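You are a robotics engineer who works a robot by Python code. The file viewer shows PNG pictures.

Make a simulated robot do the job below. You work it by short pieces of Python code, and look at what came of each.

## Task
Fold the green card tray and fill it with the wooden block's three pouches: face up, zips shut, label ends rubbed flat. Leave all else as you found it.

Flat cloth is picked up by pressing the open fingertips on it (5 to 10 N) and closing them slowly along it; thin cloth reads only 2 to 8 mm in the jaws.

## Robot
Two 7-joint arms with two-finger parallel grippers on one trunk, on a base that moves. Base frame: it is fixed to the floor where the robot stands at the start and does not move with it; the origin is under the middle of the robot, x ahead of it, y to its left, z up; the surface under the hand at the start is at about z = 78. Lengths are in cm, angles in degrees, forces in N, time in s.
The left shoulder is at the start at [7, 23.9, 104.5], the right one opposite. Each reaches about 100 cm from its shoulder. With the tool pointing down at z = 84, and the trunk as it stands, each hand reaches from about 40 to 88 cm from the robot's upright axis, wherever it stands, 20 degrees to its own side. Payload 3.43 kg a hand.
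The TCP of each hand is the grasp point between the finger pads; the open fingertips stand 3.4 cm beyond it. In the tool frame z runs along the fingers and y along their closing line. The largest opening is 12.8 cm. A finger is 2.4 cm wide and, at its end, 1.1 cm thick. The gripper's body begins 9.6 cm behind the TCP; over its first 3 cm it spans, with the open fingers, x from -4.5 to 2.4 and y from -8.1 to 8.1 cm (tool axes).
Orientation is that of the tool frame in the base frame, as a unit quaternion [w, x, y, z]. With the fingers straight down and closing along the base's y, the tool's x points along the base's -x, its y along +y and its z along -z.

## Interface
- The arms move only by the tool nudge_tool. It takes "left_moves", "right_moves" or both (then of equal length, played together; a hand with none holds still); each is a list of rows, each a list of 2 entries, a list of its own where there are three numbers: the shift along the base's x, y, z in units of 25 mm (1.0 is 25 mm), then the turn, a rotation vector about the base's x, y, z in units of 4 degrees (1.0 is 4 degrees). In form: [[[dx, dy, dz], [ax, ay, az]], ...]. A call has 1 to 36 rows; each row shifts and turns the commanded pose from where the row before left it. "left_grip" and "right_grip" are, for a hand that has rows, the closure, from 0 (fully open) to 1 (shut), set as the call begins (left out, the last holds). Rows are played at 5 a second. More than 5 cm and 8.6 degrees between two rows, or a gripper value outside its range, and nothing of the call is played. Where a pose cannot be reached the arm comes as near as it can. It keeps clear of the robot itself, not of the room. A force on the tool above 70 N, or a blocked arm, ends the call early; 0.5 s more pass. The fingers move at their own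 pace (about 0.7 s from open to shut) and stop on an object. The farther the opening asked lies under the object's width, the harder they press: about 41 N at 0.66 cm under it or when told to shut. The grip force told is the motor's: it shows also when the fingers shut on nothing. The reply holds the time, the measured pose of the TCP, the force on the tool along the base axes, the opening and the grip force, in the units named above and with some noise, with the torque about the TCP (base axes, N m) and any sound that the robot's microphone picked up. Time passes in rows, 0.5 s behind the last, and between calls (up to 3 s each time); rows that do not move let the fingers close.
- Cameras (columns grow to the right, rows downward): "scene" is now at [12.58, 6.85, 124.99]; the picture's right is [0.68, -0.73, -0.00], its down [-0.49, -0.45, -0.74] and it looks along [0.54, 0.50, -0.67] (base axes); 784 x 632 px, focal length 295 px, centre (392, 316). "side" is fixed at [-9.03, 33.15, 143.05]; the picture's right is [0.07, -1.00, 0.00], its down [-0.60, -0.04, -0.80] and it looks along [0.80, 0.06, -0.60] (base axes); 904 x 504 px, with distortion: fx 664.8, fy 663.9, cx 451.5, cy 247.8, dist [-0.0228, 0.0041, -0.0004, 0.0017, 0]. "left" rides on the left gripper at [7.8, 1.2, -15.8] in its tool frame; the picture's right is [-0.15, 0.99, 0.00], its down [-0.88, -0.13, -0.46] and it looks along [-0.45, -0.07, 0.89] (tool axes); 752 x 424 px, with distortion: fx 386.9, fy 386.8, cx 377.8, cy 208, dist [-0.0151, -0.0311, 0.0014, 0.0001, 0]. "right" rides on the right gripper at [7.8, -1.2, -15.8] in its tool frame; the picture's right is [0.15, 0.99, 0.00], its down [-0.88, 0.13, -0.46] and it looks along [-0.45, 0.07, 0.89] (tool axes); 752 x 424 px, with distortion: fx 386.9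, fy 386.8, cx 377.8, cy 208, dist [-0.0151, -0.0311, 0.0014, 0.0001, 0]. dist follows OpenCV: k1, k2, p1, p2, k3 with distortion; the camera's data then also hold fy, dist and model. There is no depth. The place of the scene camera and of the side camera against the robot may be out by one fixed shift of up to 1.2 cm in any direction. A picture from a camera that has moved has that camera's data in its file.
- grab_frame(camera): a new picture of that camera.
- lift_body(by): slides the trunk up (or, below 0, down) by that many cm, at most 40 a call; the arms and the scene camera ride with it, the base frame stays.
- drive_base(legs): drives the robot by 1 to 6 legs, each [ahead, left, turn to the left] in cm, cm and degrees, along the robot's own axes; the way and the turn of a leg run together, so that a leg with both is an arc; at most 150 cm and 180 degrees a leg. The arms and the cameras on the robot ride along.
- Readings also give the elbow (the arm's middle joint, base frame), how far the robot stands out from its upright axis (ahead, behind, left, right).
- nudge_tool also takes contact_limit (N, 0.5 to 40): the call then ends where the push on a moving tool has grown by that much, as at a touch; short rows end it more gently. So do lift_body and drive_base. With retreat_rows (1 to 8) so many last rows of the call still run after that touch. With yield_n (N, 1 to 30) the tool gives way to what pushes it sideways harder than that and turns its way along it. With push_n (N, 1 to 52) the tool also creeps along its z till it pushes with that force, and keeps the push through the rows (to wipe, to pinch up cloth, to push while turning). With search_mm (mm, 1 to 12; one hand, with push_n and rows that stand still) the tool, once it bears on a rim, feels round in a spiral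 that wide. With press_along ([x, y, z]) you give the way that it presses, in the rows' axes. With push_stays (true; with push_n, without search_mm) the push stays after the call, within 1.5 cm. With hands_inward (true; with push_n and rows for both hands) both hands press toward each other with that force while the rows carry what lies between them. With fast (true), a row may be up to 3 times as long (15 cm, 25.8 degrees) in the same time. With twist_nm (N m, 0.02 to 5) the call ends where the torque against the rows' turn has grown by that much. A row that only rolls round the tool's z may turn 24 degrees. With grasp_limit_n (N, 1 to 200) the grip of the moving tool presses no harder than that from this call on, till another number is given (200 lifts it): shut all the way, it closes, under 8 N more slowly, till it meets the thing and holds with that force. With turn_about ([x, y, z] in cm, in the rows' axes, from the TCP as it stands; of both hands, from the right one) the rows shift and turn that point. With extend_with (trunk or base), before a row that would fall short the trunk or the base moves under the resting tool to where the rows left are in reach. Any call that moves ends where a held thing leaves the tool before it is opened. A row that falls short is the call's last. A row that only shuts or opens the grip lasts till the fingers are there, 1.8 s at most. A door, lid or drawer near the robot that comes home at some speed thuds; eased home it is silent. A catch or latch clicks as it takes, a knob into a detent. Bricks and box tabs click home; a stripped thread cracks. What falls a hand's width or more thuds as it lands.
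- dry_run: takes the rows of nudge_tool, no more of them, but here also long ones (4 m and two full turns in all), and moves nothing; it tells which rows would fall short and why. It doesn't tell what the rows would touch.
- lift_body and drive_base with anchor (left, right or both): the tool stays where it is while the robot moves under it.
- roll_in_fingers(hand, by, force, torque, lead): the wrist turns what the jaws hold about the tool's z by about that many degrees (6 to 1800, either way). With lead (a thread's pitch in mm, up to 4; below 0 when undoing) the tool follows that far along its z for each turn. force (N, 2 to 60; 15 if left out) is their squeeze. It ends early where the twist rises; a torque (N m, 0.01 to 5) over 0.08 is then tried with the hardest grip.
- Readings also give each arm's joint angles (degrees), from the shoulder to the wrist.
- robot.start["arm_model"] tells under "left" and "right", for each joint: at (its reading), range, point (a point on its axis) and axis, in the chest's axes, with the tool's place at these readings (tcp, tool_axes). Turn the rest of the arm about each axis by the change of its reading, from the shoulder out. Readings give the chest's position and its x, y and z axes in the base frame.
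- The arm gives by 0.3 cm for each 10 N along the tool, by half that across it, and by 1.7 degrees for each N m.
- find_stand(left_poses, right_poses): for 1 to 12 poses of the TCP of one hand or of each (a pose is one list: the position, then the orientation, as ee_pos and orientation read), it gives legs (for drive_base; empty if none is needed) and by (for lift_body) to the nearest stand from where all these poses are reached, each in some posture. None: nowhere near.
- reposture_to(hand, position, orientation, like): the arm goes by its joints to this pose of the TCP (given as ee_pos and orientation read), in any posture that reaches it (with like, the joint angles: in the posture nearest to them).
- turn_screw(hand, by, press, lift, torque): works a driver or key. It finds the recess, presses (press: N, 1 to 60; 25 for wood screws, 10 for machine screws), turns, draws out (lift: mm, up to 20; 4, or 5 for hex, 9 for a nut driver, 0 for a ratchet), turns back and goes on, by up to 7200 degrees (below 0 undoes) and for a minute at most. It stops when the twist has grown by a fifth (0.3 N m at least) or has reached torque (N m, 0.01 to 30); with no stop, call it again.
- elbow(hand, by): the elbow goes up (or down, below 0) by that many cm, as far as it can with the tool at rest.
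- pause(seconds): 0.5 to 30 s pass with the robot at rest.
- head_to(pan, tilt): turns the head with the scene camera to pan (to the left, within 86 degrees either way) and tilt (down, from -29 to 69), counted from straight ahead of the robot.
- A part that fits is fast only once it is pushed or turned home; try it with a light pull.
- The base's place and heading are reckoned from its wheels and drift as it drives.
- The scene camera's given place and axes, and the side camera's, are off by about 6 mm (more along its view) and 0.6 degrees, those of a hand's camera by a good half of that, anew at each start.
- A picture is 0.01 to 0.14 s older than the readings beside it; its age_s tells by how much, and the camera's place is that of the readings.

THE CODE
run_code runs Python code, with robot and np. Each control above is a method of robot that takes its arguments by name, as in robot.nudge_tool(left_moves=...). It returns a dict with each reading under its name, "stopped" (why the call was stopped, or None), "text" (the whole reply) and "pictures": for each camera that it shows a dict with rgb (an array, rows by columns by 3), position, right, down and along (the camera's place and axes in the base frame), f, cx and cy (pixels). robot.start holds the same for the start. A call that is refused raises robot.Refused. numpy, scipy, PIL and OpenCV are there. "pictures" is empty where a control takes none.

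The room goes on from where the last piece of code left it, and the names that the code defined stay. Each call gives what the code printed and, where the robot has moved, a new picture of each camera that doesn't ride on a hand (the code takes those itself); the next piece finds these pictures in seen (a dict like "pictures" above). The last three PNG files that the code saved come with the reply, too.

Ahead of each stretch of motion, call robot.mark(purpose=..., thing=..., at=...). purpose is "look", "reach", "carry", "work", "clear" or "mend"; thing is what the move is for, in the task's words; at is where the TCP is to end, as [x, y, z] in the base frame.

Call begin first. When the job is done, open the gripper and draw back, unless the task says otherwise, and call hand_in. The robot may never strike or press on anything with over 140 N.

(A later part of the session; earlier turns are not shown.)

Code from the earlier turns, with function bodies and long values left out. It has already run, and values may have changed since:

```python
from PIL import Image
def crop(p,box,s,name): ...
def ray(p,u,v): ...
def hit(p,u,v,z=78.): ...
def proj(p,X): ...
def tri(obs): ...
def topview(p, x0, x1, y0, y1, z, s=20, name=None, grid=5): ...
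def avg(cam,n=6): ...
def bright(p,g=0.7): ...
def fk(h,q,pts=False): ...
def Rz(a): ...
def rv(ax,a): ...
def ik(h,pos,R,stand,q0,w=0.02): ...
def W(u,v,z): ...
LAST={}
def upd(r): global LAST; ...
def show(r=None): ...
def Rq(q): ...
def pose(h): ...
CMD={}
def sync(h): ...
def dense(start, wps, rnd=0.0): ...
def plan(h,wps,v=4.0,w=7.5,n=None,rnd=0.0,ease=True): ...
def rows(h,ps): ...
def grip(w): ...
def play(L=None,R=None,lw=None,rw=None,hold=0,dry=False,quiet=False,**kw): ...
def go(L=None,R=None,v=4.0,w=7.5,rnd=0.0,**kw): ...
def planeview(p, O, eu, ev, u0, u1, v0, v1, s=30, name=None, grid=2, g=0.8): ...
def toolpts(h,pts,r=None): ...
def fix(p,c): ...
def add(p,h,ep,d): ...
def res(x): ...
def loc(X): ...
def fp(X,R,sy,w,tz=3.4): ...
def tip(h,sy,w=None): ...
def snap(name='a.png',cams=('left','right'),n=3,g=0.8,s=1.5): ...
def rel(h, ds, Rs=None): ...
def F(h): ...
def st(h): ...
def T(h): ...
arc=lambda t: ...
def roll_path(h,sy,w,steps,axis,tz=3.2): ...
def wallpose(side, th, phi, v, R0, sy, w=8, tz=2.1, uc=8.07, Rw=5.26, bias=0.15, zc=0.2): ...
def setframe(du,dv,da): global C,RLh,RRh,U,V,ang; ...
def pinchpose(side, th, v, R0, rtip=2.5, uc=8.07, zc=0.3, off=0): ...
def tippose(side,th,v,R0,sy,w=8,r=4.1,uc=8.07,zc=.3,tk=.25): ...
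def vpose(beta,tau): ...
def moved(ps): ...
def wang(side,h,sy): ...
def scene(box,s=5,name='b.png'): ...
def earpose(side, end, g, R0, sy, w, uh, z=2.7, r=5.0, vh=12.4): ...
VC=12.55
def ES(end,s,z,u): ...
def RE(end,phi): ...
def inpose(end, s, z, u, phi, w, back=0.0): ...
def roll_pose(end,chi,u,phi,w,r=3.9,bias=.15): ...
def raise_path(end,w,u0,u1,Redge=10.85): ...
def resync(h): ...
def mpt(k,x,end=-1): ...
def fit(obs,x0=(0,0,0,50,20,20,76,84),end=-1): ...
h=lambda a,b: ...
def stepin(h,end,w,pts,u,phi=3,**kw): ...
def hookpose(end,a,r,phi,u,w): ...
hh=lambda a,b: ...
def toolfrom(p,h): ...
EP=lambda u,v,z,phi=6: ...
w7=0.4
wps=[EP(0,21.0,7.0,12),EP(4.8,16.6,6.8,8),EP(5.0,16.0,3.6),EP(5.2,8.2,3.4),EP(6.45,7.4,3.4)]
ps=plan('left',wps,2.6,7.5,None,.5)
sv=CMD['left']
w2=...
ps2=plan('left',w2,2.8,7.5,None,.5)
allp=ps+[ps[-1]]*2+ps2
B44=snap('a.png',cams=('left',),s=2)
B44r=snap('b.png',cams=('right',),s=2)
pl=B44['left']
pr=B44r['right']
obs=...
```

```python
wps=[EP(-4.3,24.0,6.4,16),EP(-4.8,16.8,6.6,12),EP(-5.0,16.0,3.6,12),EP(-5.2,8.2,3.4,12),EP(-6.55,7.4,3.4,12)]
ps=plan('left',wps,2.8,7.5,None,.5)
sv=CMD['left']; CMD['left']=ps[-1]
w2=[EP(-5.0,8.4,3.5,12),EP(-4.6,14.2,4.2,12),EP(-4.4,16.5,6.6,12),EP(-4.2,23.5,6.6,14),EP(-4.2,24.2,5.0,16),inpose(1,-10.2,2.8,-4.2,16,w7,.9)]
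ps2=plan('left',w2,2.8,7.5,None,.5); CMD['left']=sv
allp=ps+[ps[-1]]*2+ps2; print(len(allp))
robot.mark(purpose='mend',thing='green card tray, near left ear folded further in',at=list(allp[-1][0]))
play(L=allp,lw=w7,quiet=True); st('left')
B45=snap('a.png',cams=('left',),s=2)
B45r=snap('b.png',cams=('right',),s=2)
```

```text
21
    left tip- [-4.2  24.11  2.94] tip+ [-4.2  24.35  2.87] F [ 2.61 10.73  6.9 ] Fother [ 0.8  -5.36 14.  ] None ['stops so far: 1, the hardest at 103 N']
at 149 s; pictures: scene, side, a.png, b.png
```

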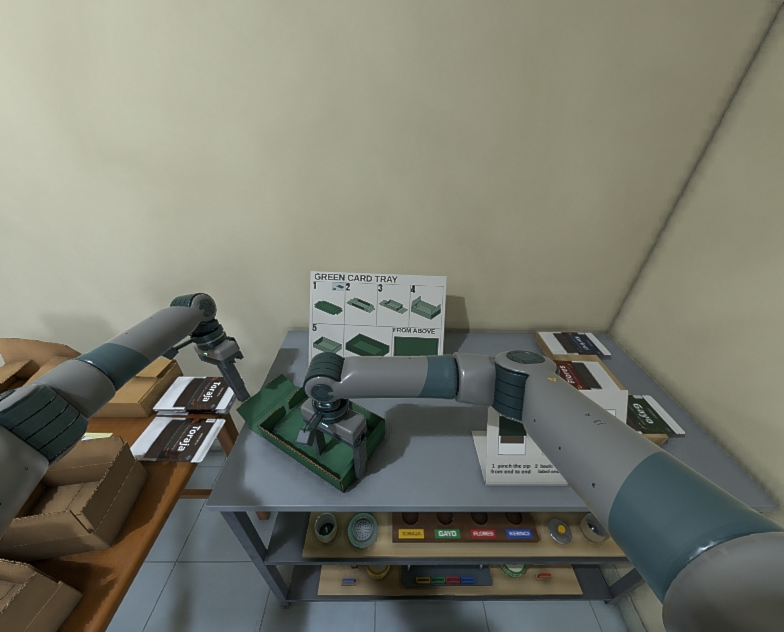

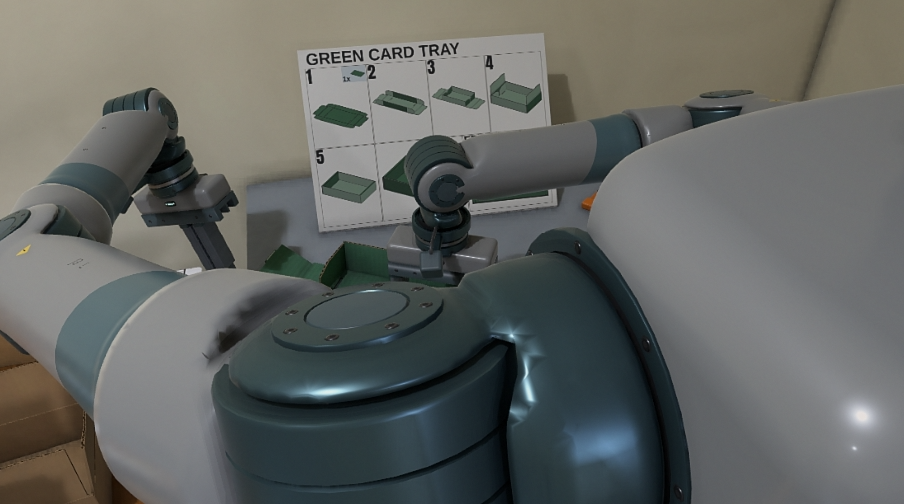

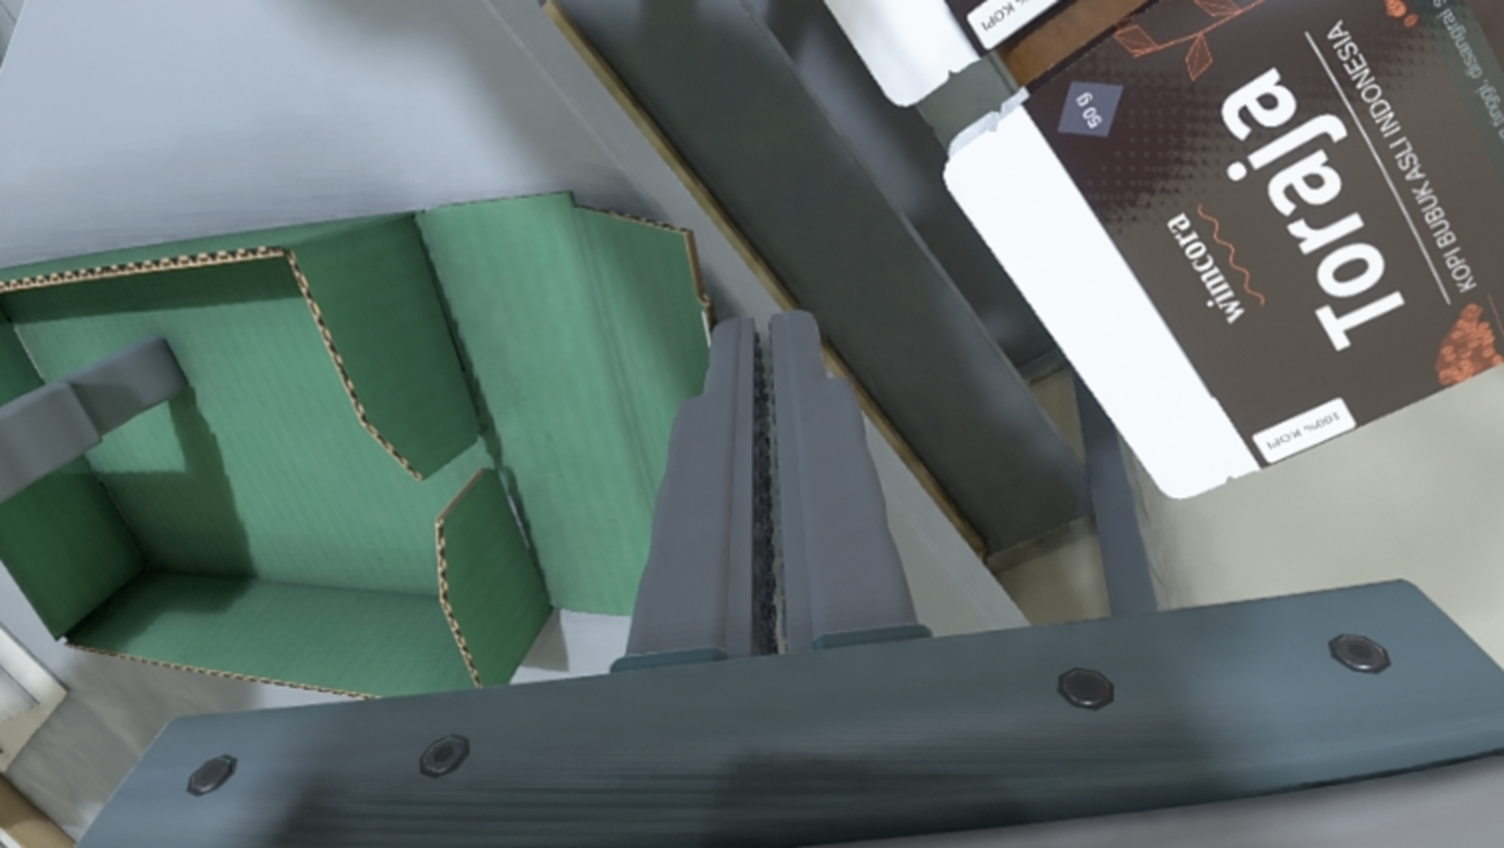

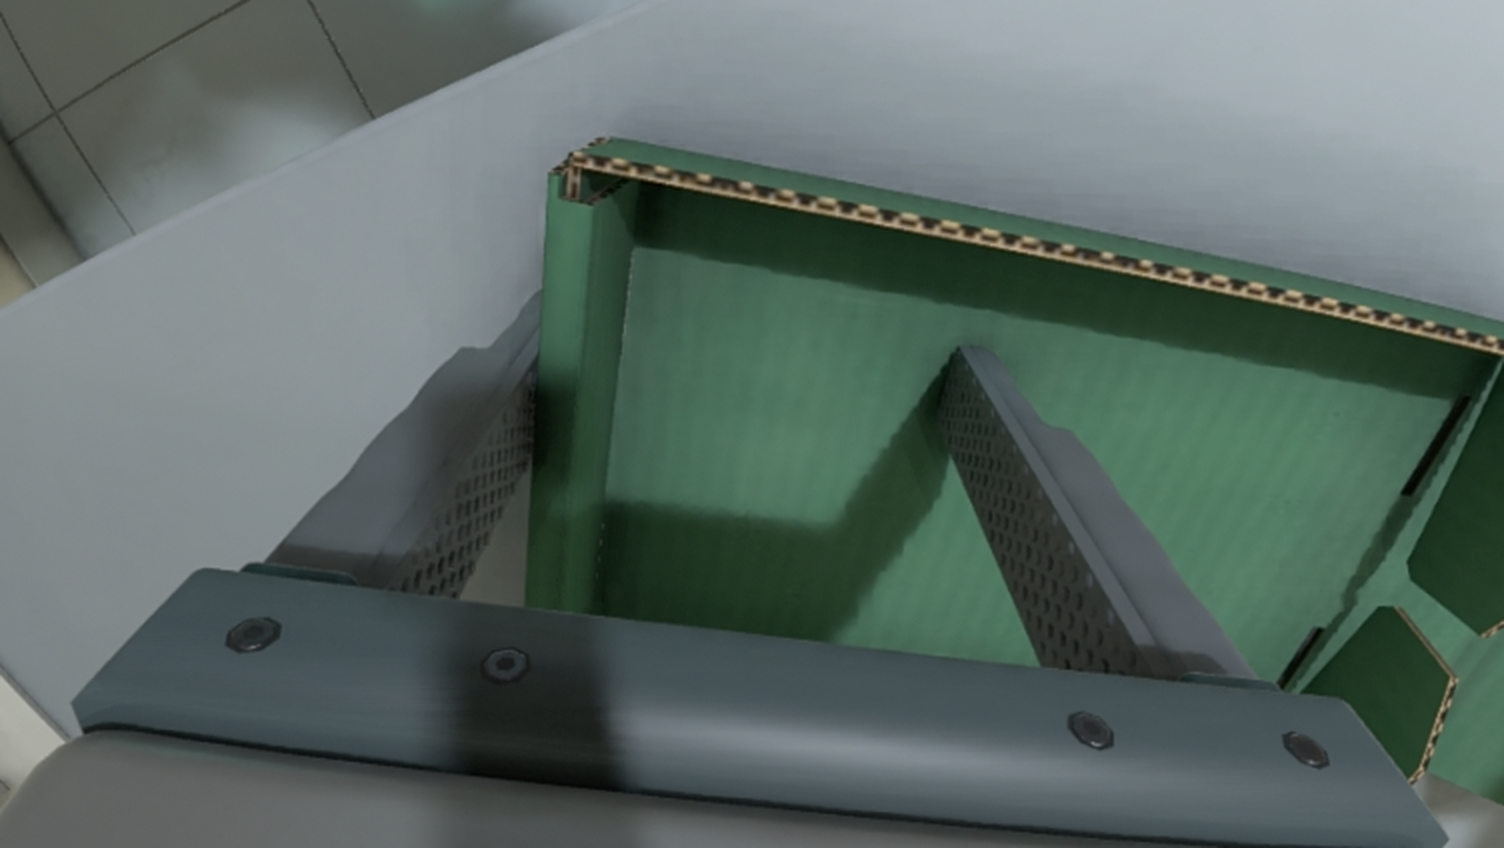

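```python
ue=-4.2
pts=[(-11.1,2.8,16),(-11.2,2.4,16),(-10.2,2.4,16),(-9.3,3.0,16),(-8.4,3.9,16),(-7.4,4.8,15),(-6.3,5.7,14),(-5.1,6.5,13),(-3.9,7.1,12),(-2.7,7.5,11)]
ps=[inpose(1,s_,z_,ue,f_,w7,.9) for s_,z_,f_ in pts]
robot.mark(purpose='work',thing='green card tray, left end wall raised',at=list(ps[-1][0]))
play(L=ps,quiet=True,contact_limit=16); st('left')
B46=snap('a.png',cams=('left',),s=2)
B46r=snap('b.png',cams=('right',),s=1.5)
```

```text
left tip- [-4.13 16.33  7.48] tip+ [-4.13 16.68  7.41] F [-0.26  1.89 -0.3 ] Fother [ 0.23 -3.86 13.7 ] None ['stops so far: 1, the hardest at 103 N']
at 154 s; pictures: scene, side, a.png, b.png
```

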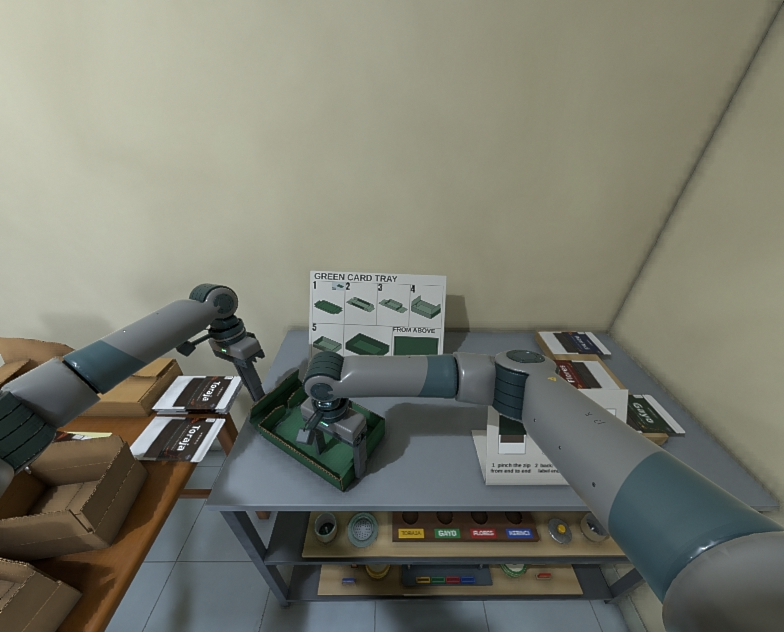

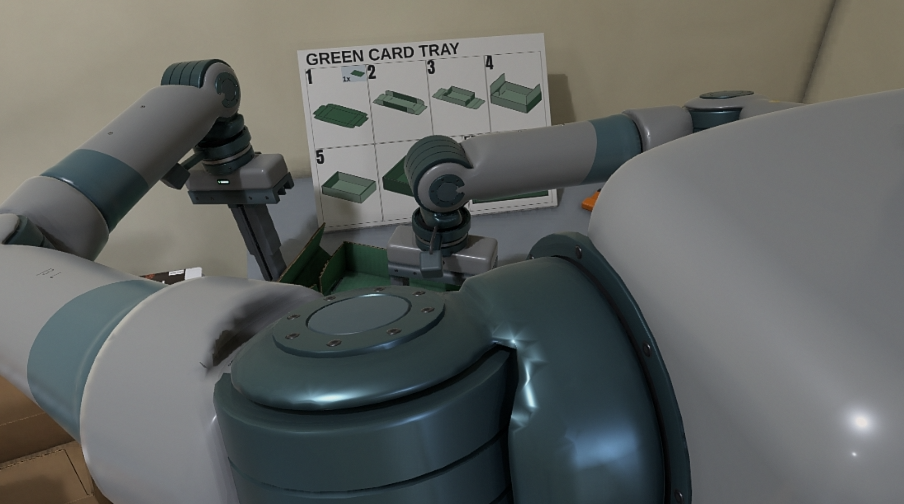

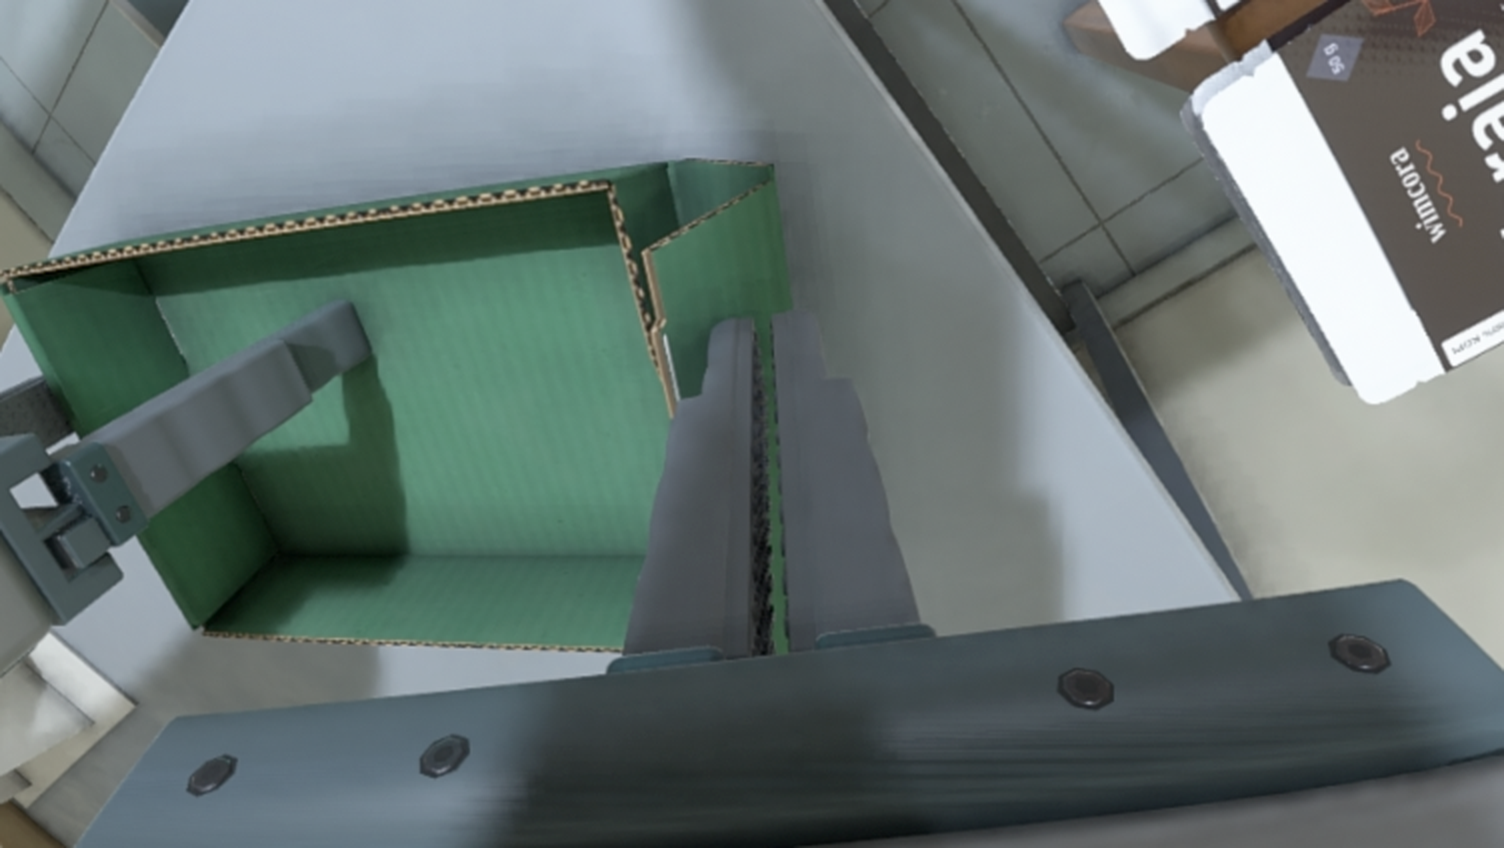

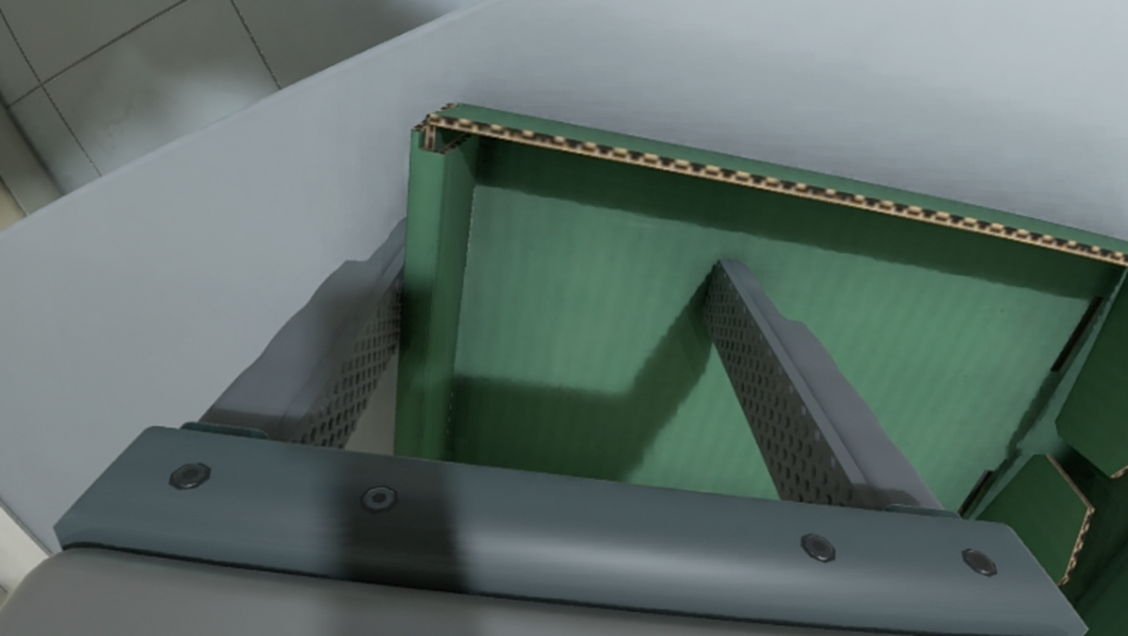

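```python
pl=B46['left']
obs=[(pl,'h0N',hh(672,161)),(pl,'h1N',hh(772,165)),(pl,'h2N',hh(770,181)),(pl,'h3N',hh(647,252)),(pl,'wNL',hh(610,185)),(pl,('wNL','wNR'),hh(20,273)),(pl,('wFL','wFR'),hh(210,633)),(pl,('wFL','wFR'),hh(610,650)),
(pl,('(8.07,-10,.3)','(8.07,10,.3)'),hh(280,555)),(pl,('(8.07,-10,.3)','(8.07,10,.3)'),hh(640,557))]
x=fit(obs,(0,0,0,40,35,35,86,86),end=1)
for k in ['h1N','h2N','h3N']: l=loc(mpt(k,x,1)); print(k,VC-l[1],l[2])
```

```text
{'du': -0.15, 'dv': -0.12, 'da': -0.07, 'th': 42.34, 'b1': 43.38, 'b2': 29.44, 'tn': 86.46, 'tf': 86.38} [ 1.1 -0.3 -0.6  0.5  0.2  2.   0.1 -2.4 -0.6  0.4 -0.4  0.4 -0.4 -0.7 -0. ]
h1N -3.903453370610727 3.739677276280986
h2N -3.9514255889173775 4.387866838103079
h3N -1.8040127337649032 8.958695309176548
at 154 s; pictures: none, as the robot has not moved
```

```python
setframe(-.1,-.1,0)
wE=5.0
pts=[(-.65,7.85,11),(-.55,7.85,11),(.3,7.8,10),(1.2,7.65,10),(2.1,7.4,9),(2.9,7.1,8),(3.6,6.75,8)]
ps=[inpose(1,s_,z_,ue,f_,wE,.9) for s_,z_,f_ in pts]
robot.mark(purpose='work',thing='green card tray, left inner wall rolled over the ears',at=list(ps[-1][0]))
play(L=ps,lw=wE,quiet=True,contact_limit=16); st('left')
B47=snap('a.png',cams=('left',),s=2)
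B47r=snap('b.png',cams=('right',),s=1.5)
```

```text
left tip- [-4.16  9.93  6.68] tip+ [-4.12 14.86  5.99] F [-1.08  2.31  1.7 ] Fother [ 0.47 -5.24 12.5 ] None ['stops so far: 1, the hardest at 103 N']
at 157 s; pictures: scene, side, a.png, b.png
```

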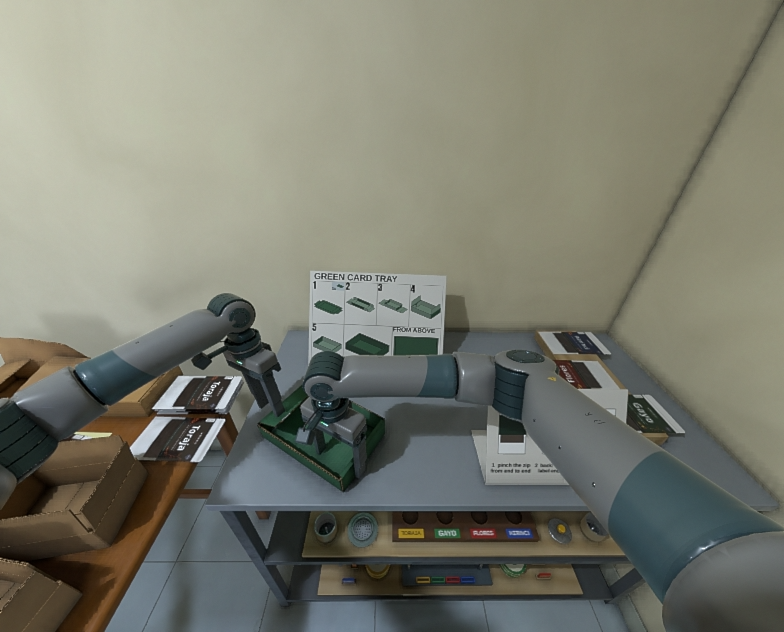

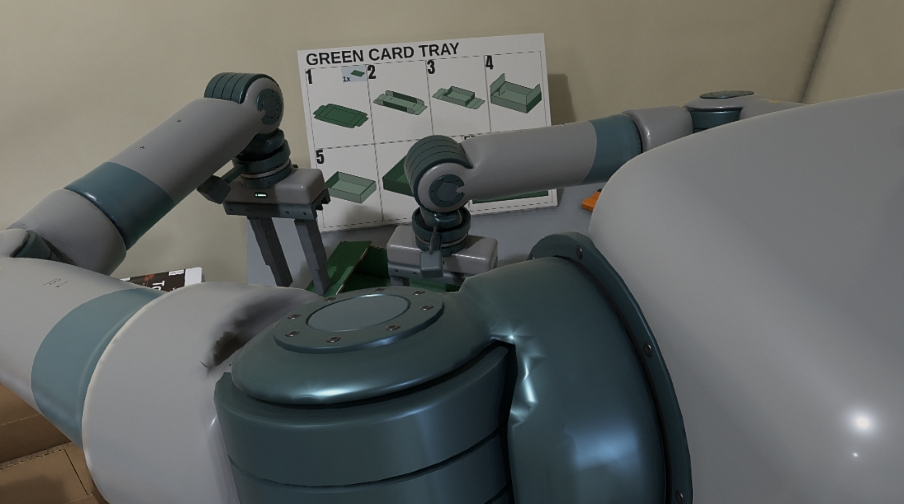

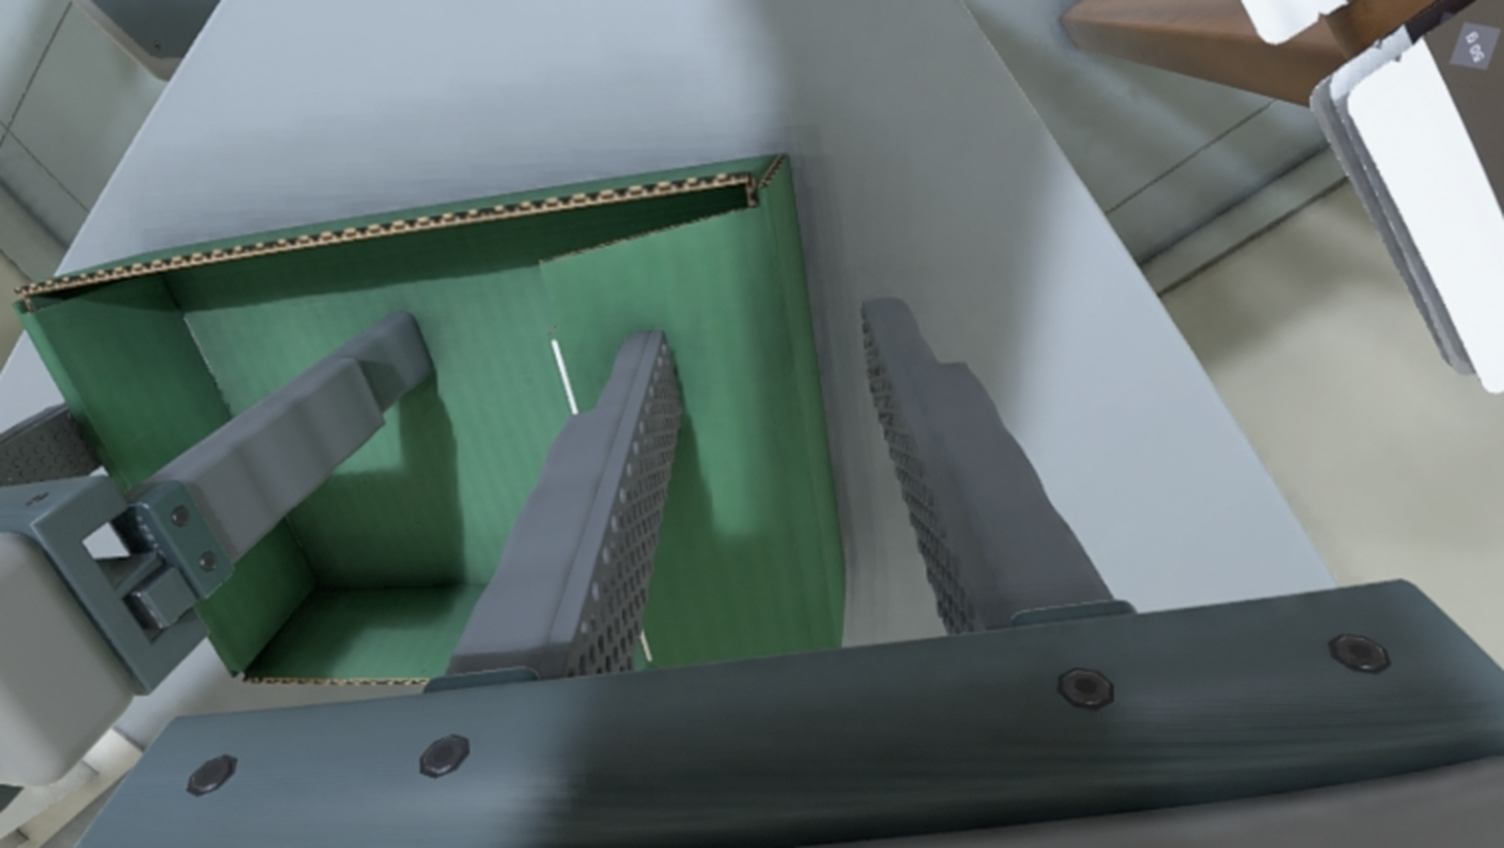

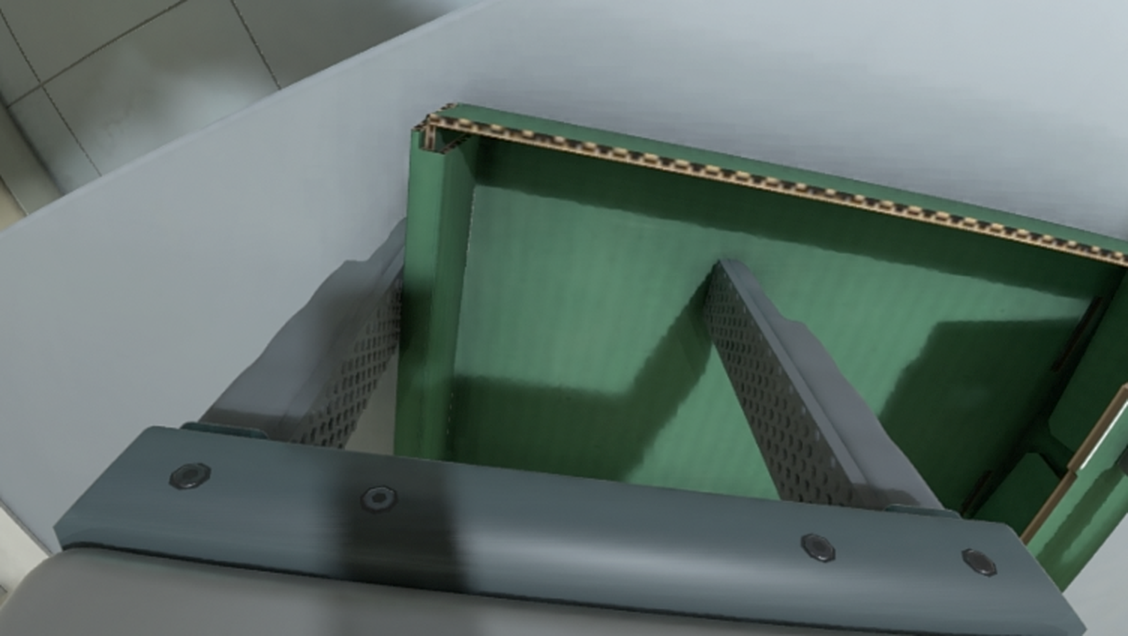

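```python
robot.mark(purpose='work',thing='green card tray, left inner wall folded down',at=list(inpose(1,1.6,2.1,ue,0,1.9)[0]))
play(L=[inpose(1,2.9,6.1,ue,8,5),inpose(1,3.05,5.6,ue,7,5),inpose(1,3.1,5.1,ue,6,5)],quiet=True,contact_limit=18); st('left')
if not LAST['stopped']:
    stepin('left',1,3.9,[(3.1,4.6),(3.05,4.1),(3.0,3.7),(2.9,3.3)],ue,phi=4)
B48=snap('a.png',cams=('left','right'),s=1.5)
```

```text
left tip- [-4.1   9.45  5.38] tip+ [-4.06 14.41  4.82] F [0.49 1.36 3.9 ] Fother [ 2.03 -3.21 13.7 ] None ['stops so far: 1, the hardest at 103 N']
    left tip- [-4.22  9.53  3.61] tip+ [-4.2  13.42  3.31] F [ 0.72 -1.26  4.9 ] Fother [ 0.35 -3.52 14.9 ] None ['stops so far: 1, the hardest at 103 N']
    w 3.9 g 0.8
at 159 s; pictures: scene, side, a.png
```

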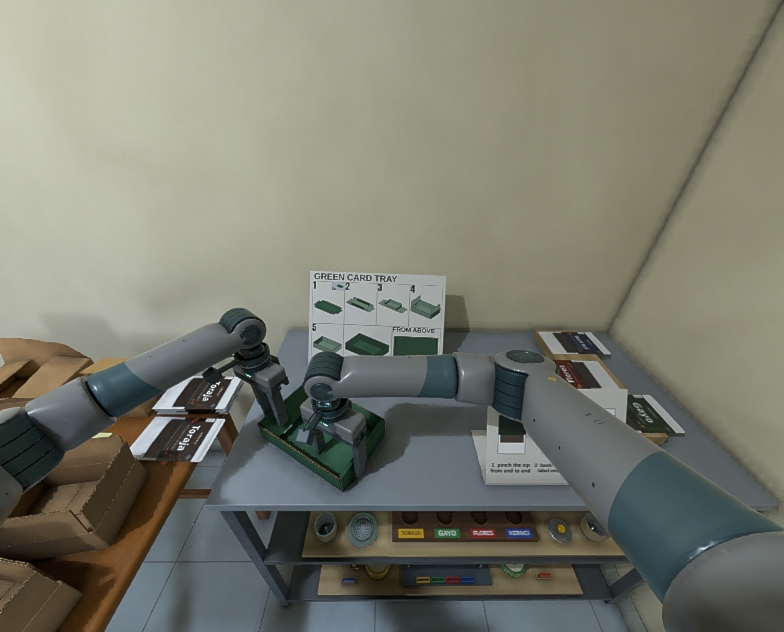

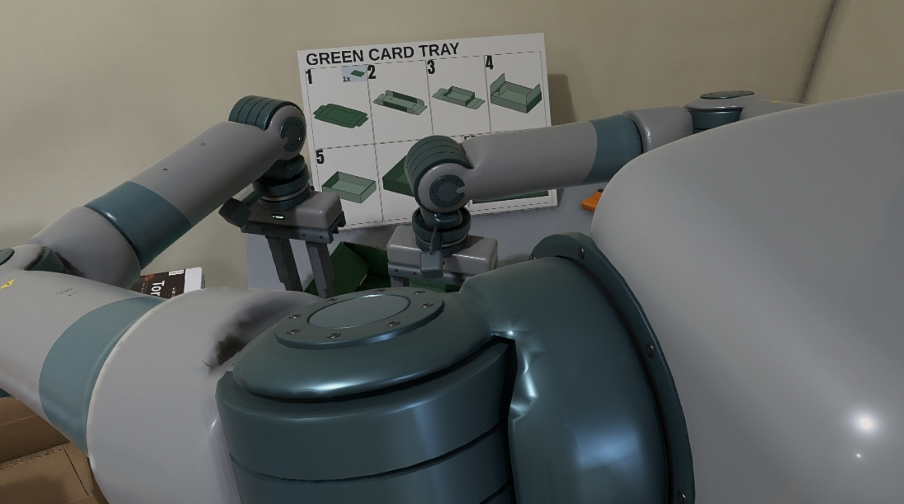

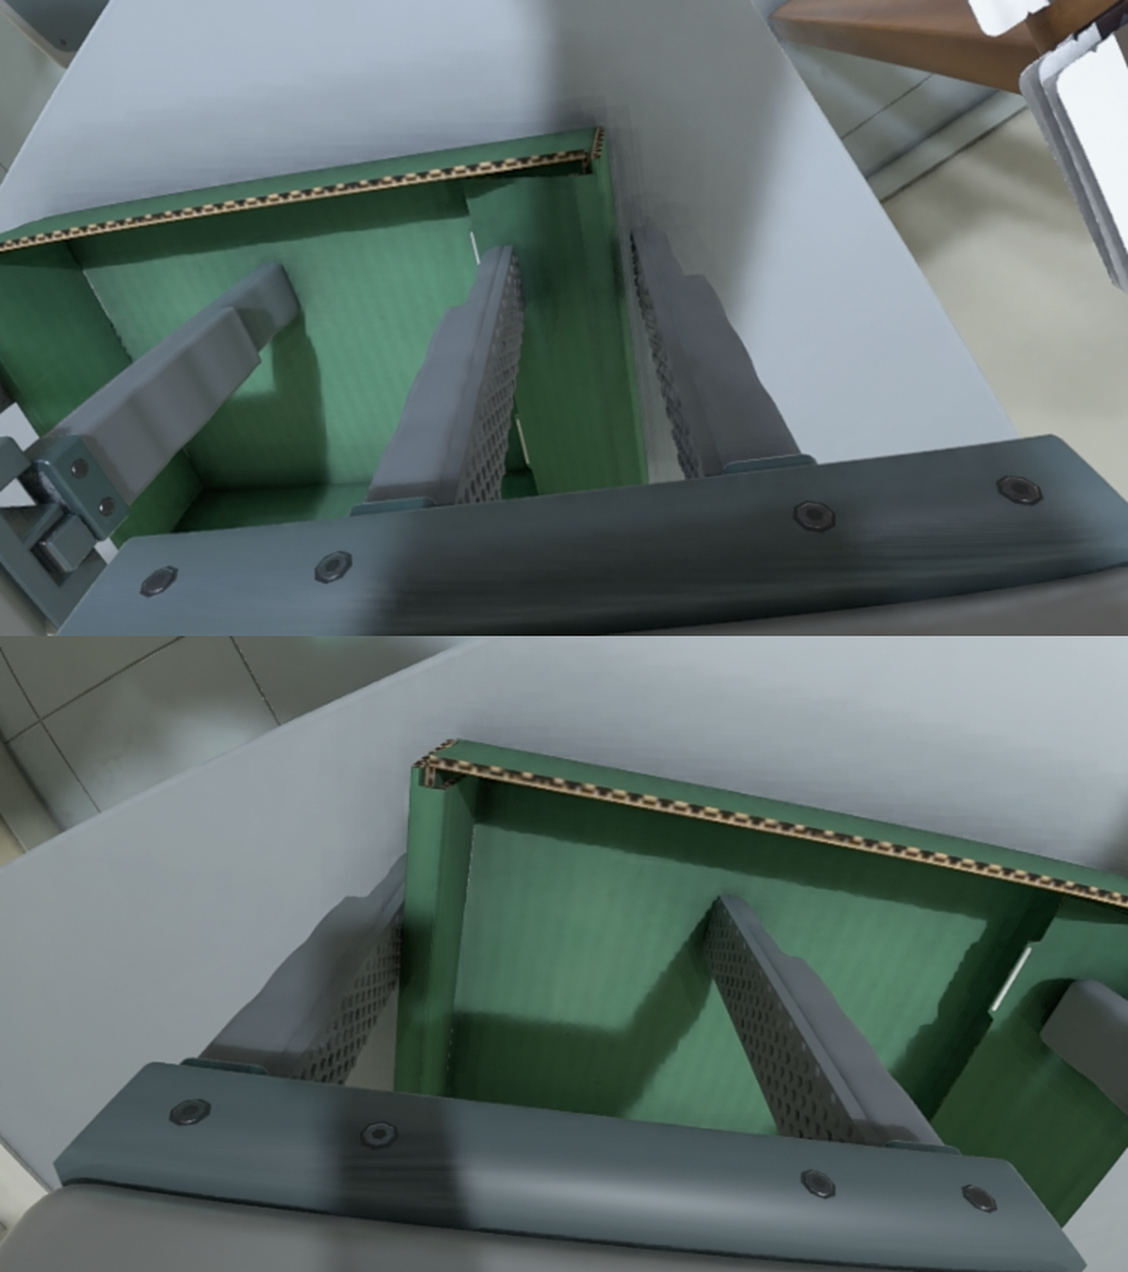

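```python
stepin('left',1,2.9,[(2.55,2.8),(2.45,2.4)],ue,phi=2)
if np.linalg.norm(F('left'))<15: stepin('left',1,1.9,[(1.7,2.2),(1.6,2.1)],ue,phi=0)
if np.linalg.norm(F('left'))<15: stepin('left',1,1.4,[(1.25,2.15),(1.1,2.2)],ue,phi=0)
B49=snap('a.png',cams=('left','right'),s=1.5)
```

```text
left tip- [-4.16 10.07  2.73] tip+ [-4.16 13.02  2.62] F [-0.22  0.46  5.7 ] Fother [ 0.23 -3.44 15.5 ] None ['stops so far: 1, the hardest at 103 N']
    w 2.96 g 3.3
    left tip- [-4.21 10.88  2.66] tip+ [-4.21 12.93  2.66] F [-1.06  2.62  8.1 ] Fother [ 0.62 -2.52 13.8 ] None ['stops so far: 1, the hardest at 103 N']
    w 2.05 g 10.4
    left tip- [-4.11 11.2   2.66] tip+ [-4.11 12.97  2.64] F [-3.52  0.47  9.1 ] Fother [ 0.2  -3.76 14.7 ] None ['stops so far: 1, the hardest at 103 N']
    w 1.77 g 30.3
at 161 s; pictures: scene, side, a.png
```

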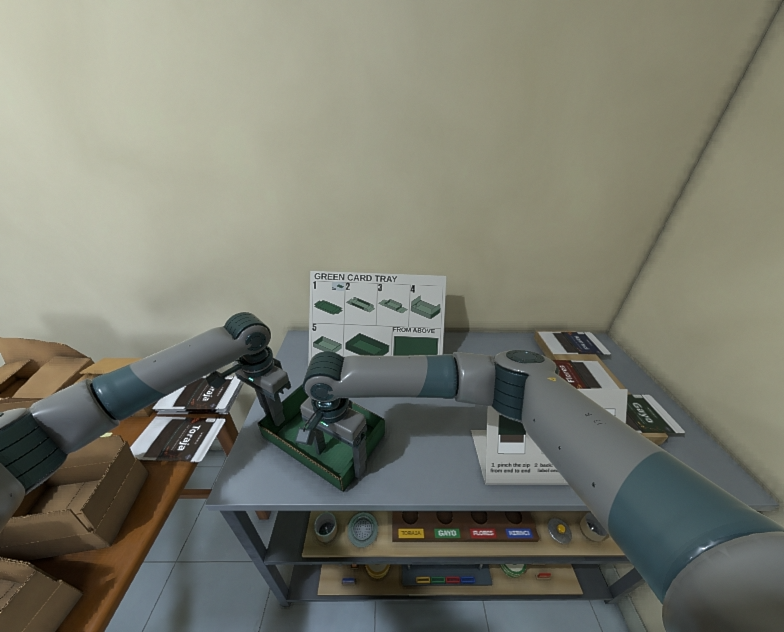

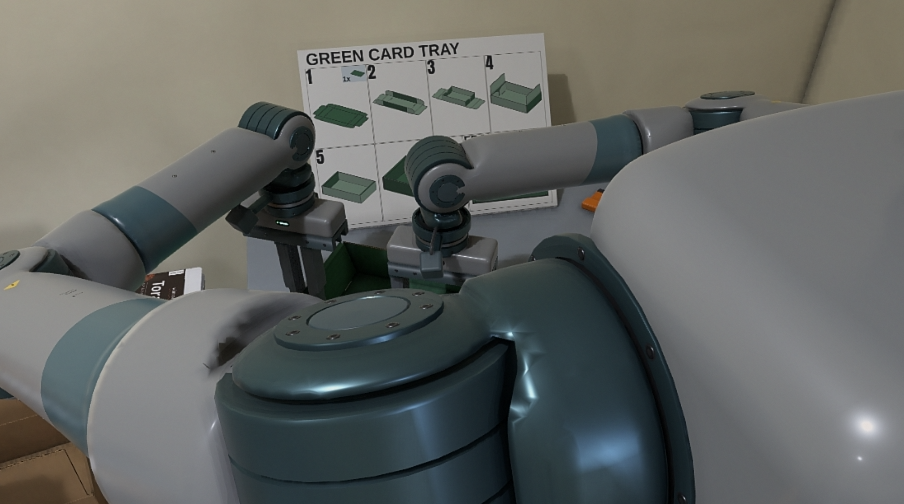

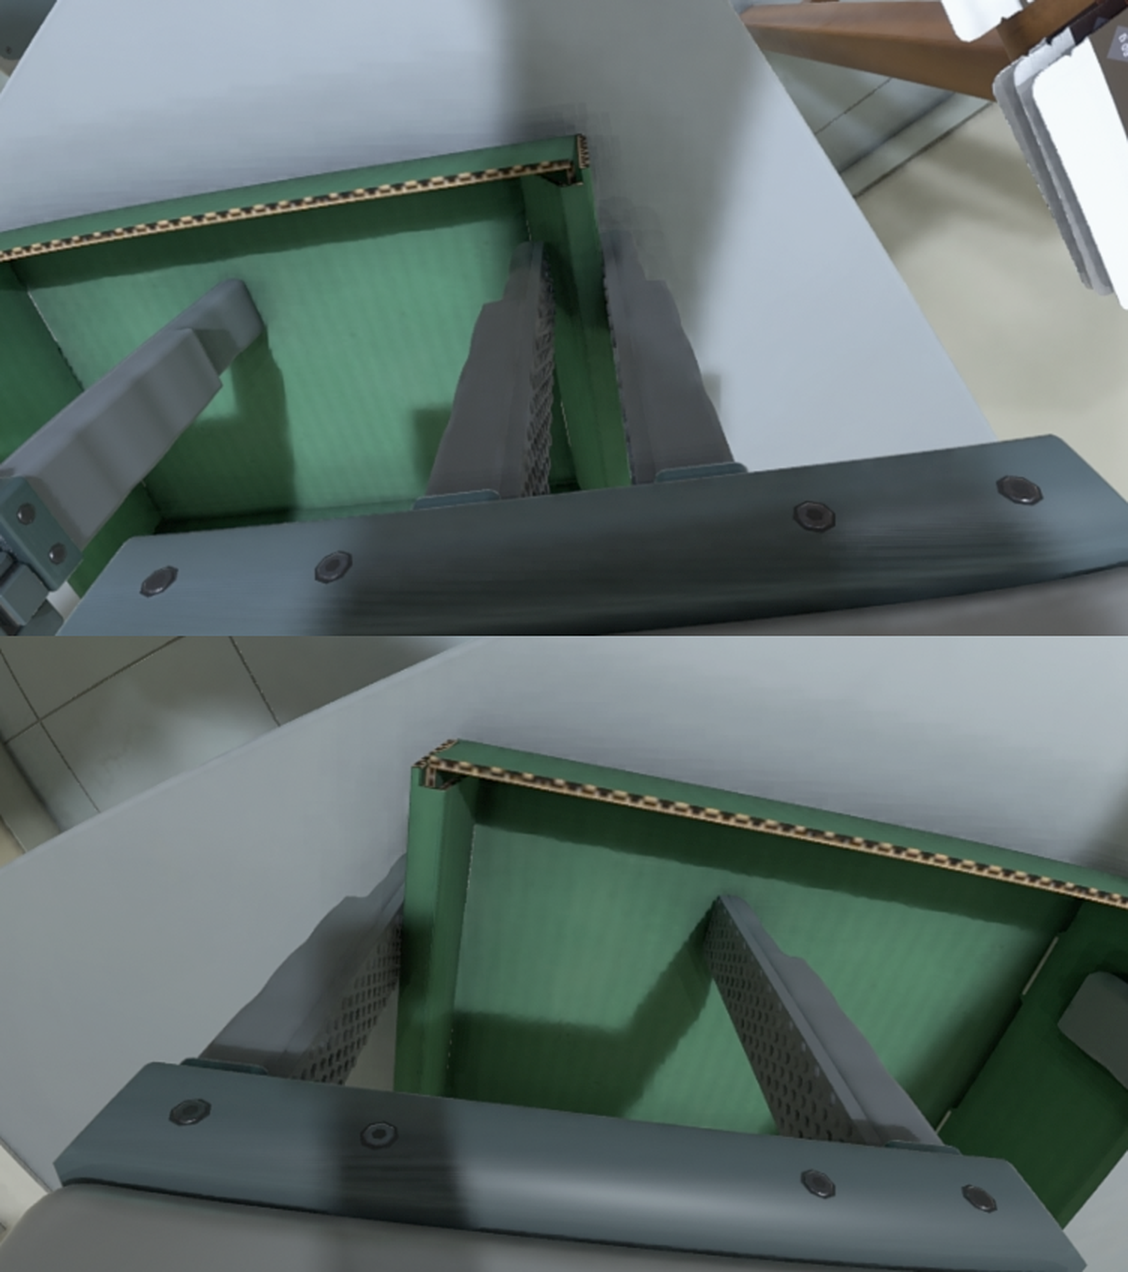

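```python
stepin('left',1,1.2,[(1.0,2.7),(0.95,3.0),(0.9,3.05)],ue,phi=0)
B50=snap('a.png',cams=('left','right'),s=1.5)
```

```text
left tip- [-4.13 11.57  2.85] tip+ [-4.12 12.95  2.85] F [ 1.6  0.6 -5.5] Fother [ 0.04 -3.08 13.6 ] None ['stops so far: 1, the hardest at 103 N']
    w 1.38 g 12.7
at 162 s; pictures: scene, side, a.png
```

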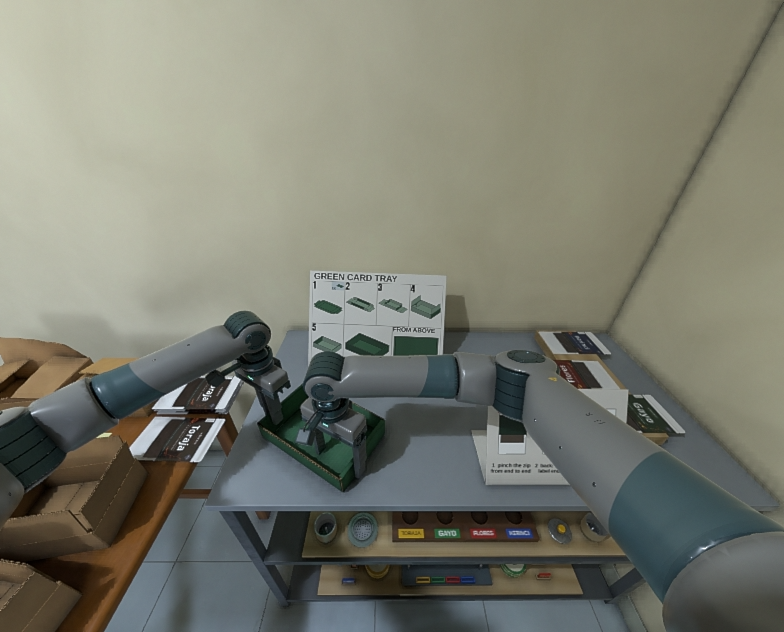

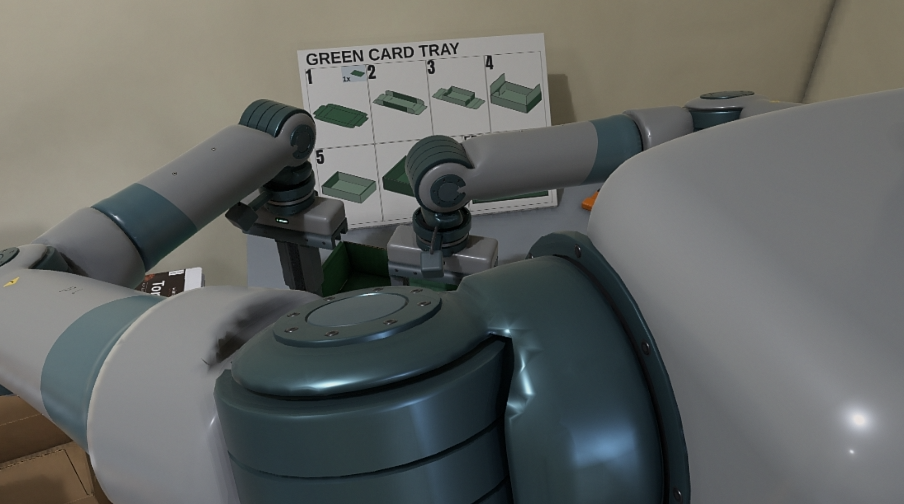

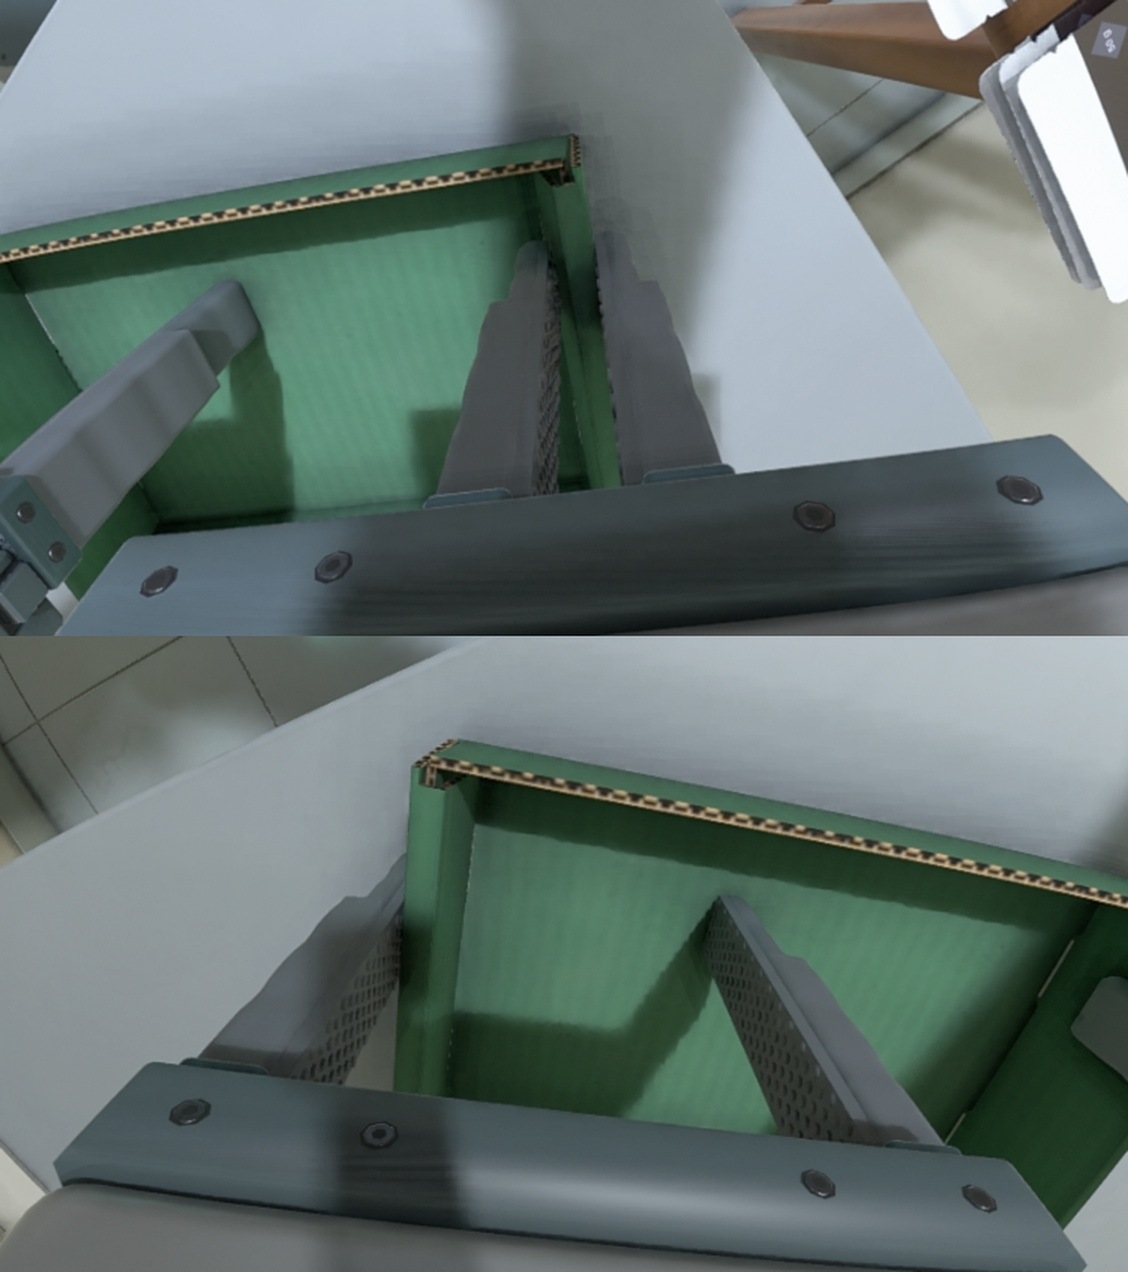

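```python
stepin('left',1,.6,[(.6,3.0),(.5,2.95),(.5,2.95)],ue,phi=0)
B51=snap('a.png',cams=('left','right'),s=1.5)
```

```text
left tip- [-4.11 12.05  2.89] tip+ [-4.11 12.86  2.89] F [-0.57  2.33 -3.8 ] Fother [-1.27 -2.37 12.5 ] None ['stops so far: 1, the hardest at 103 N']
    w 0.81 g 25.0
at 163 s; pictures: scene, side, a.png
```

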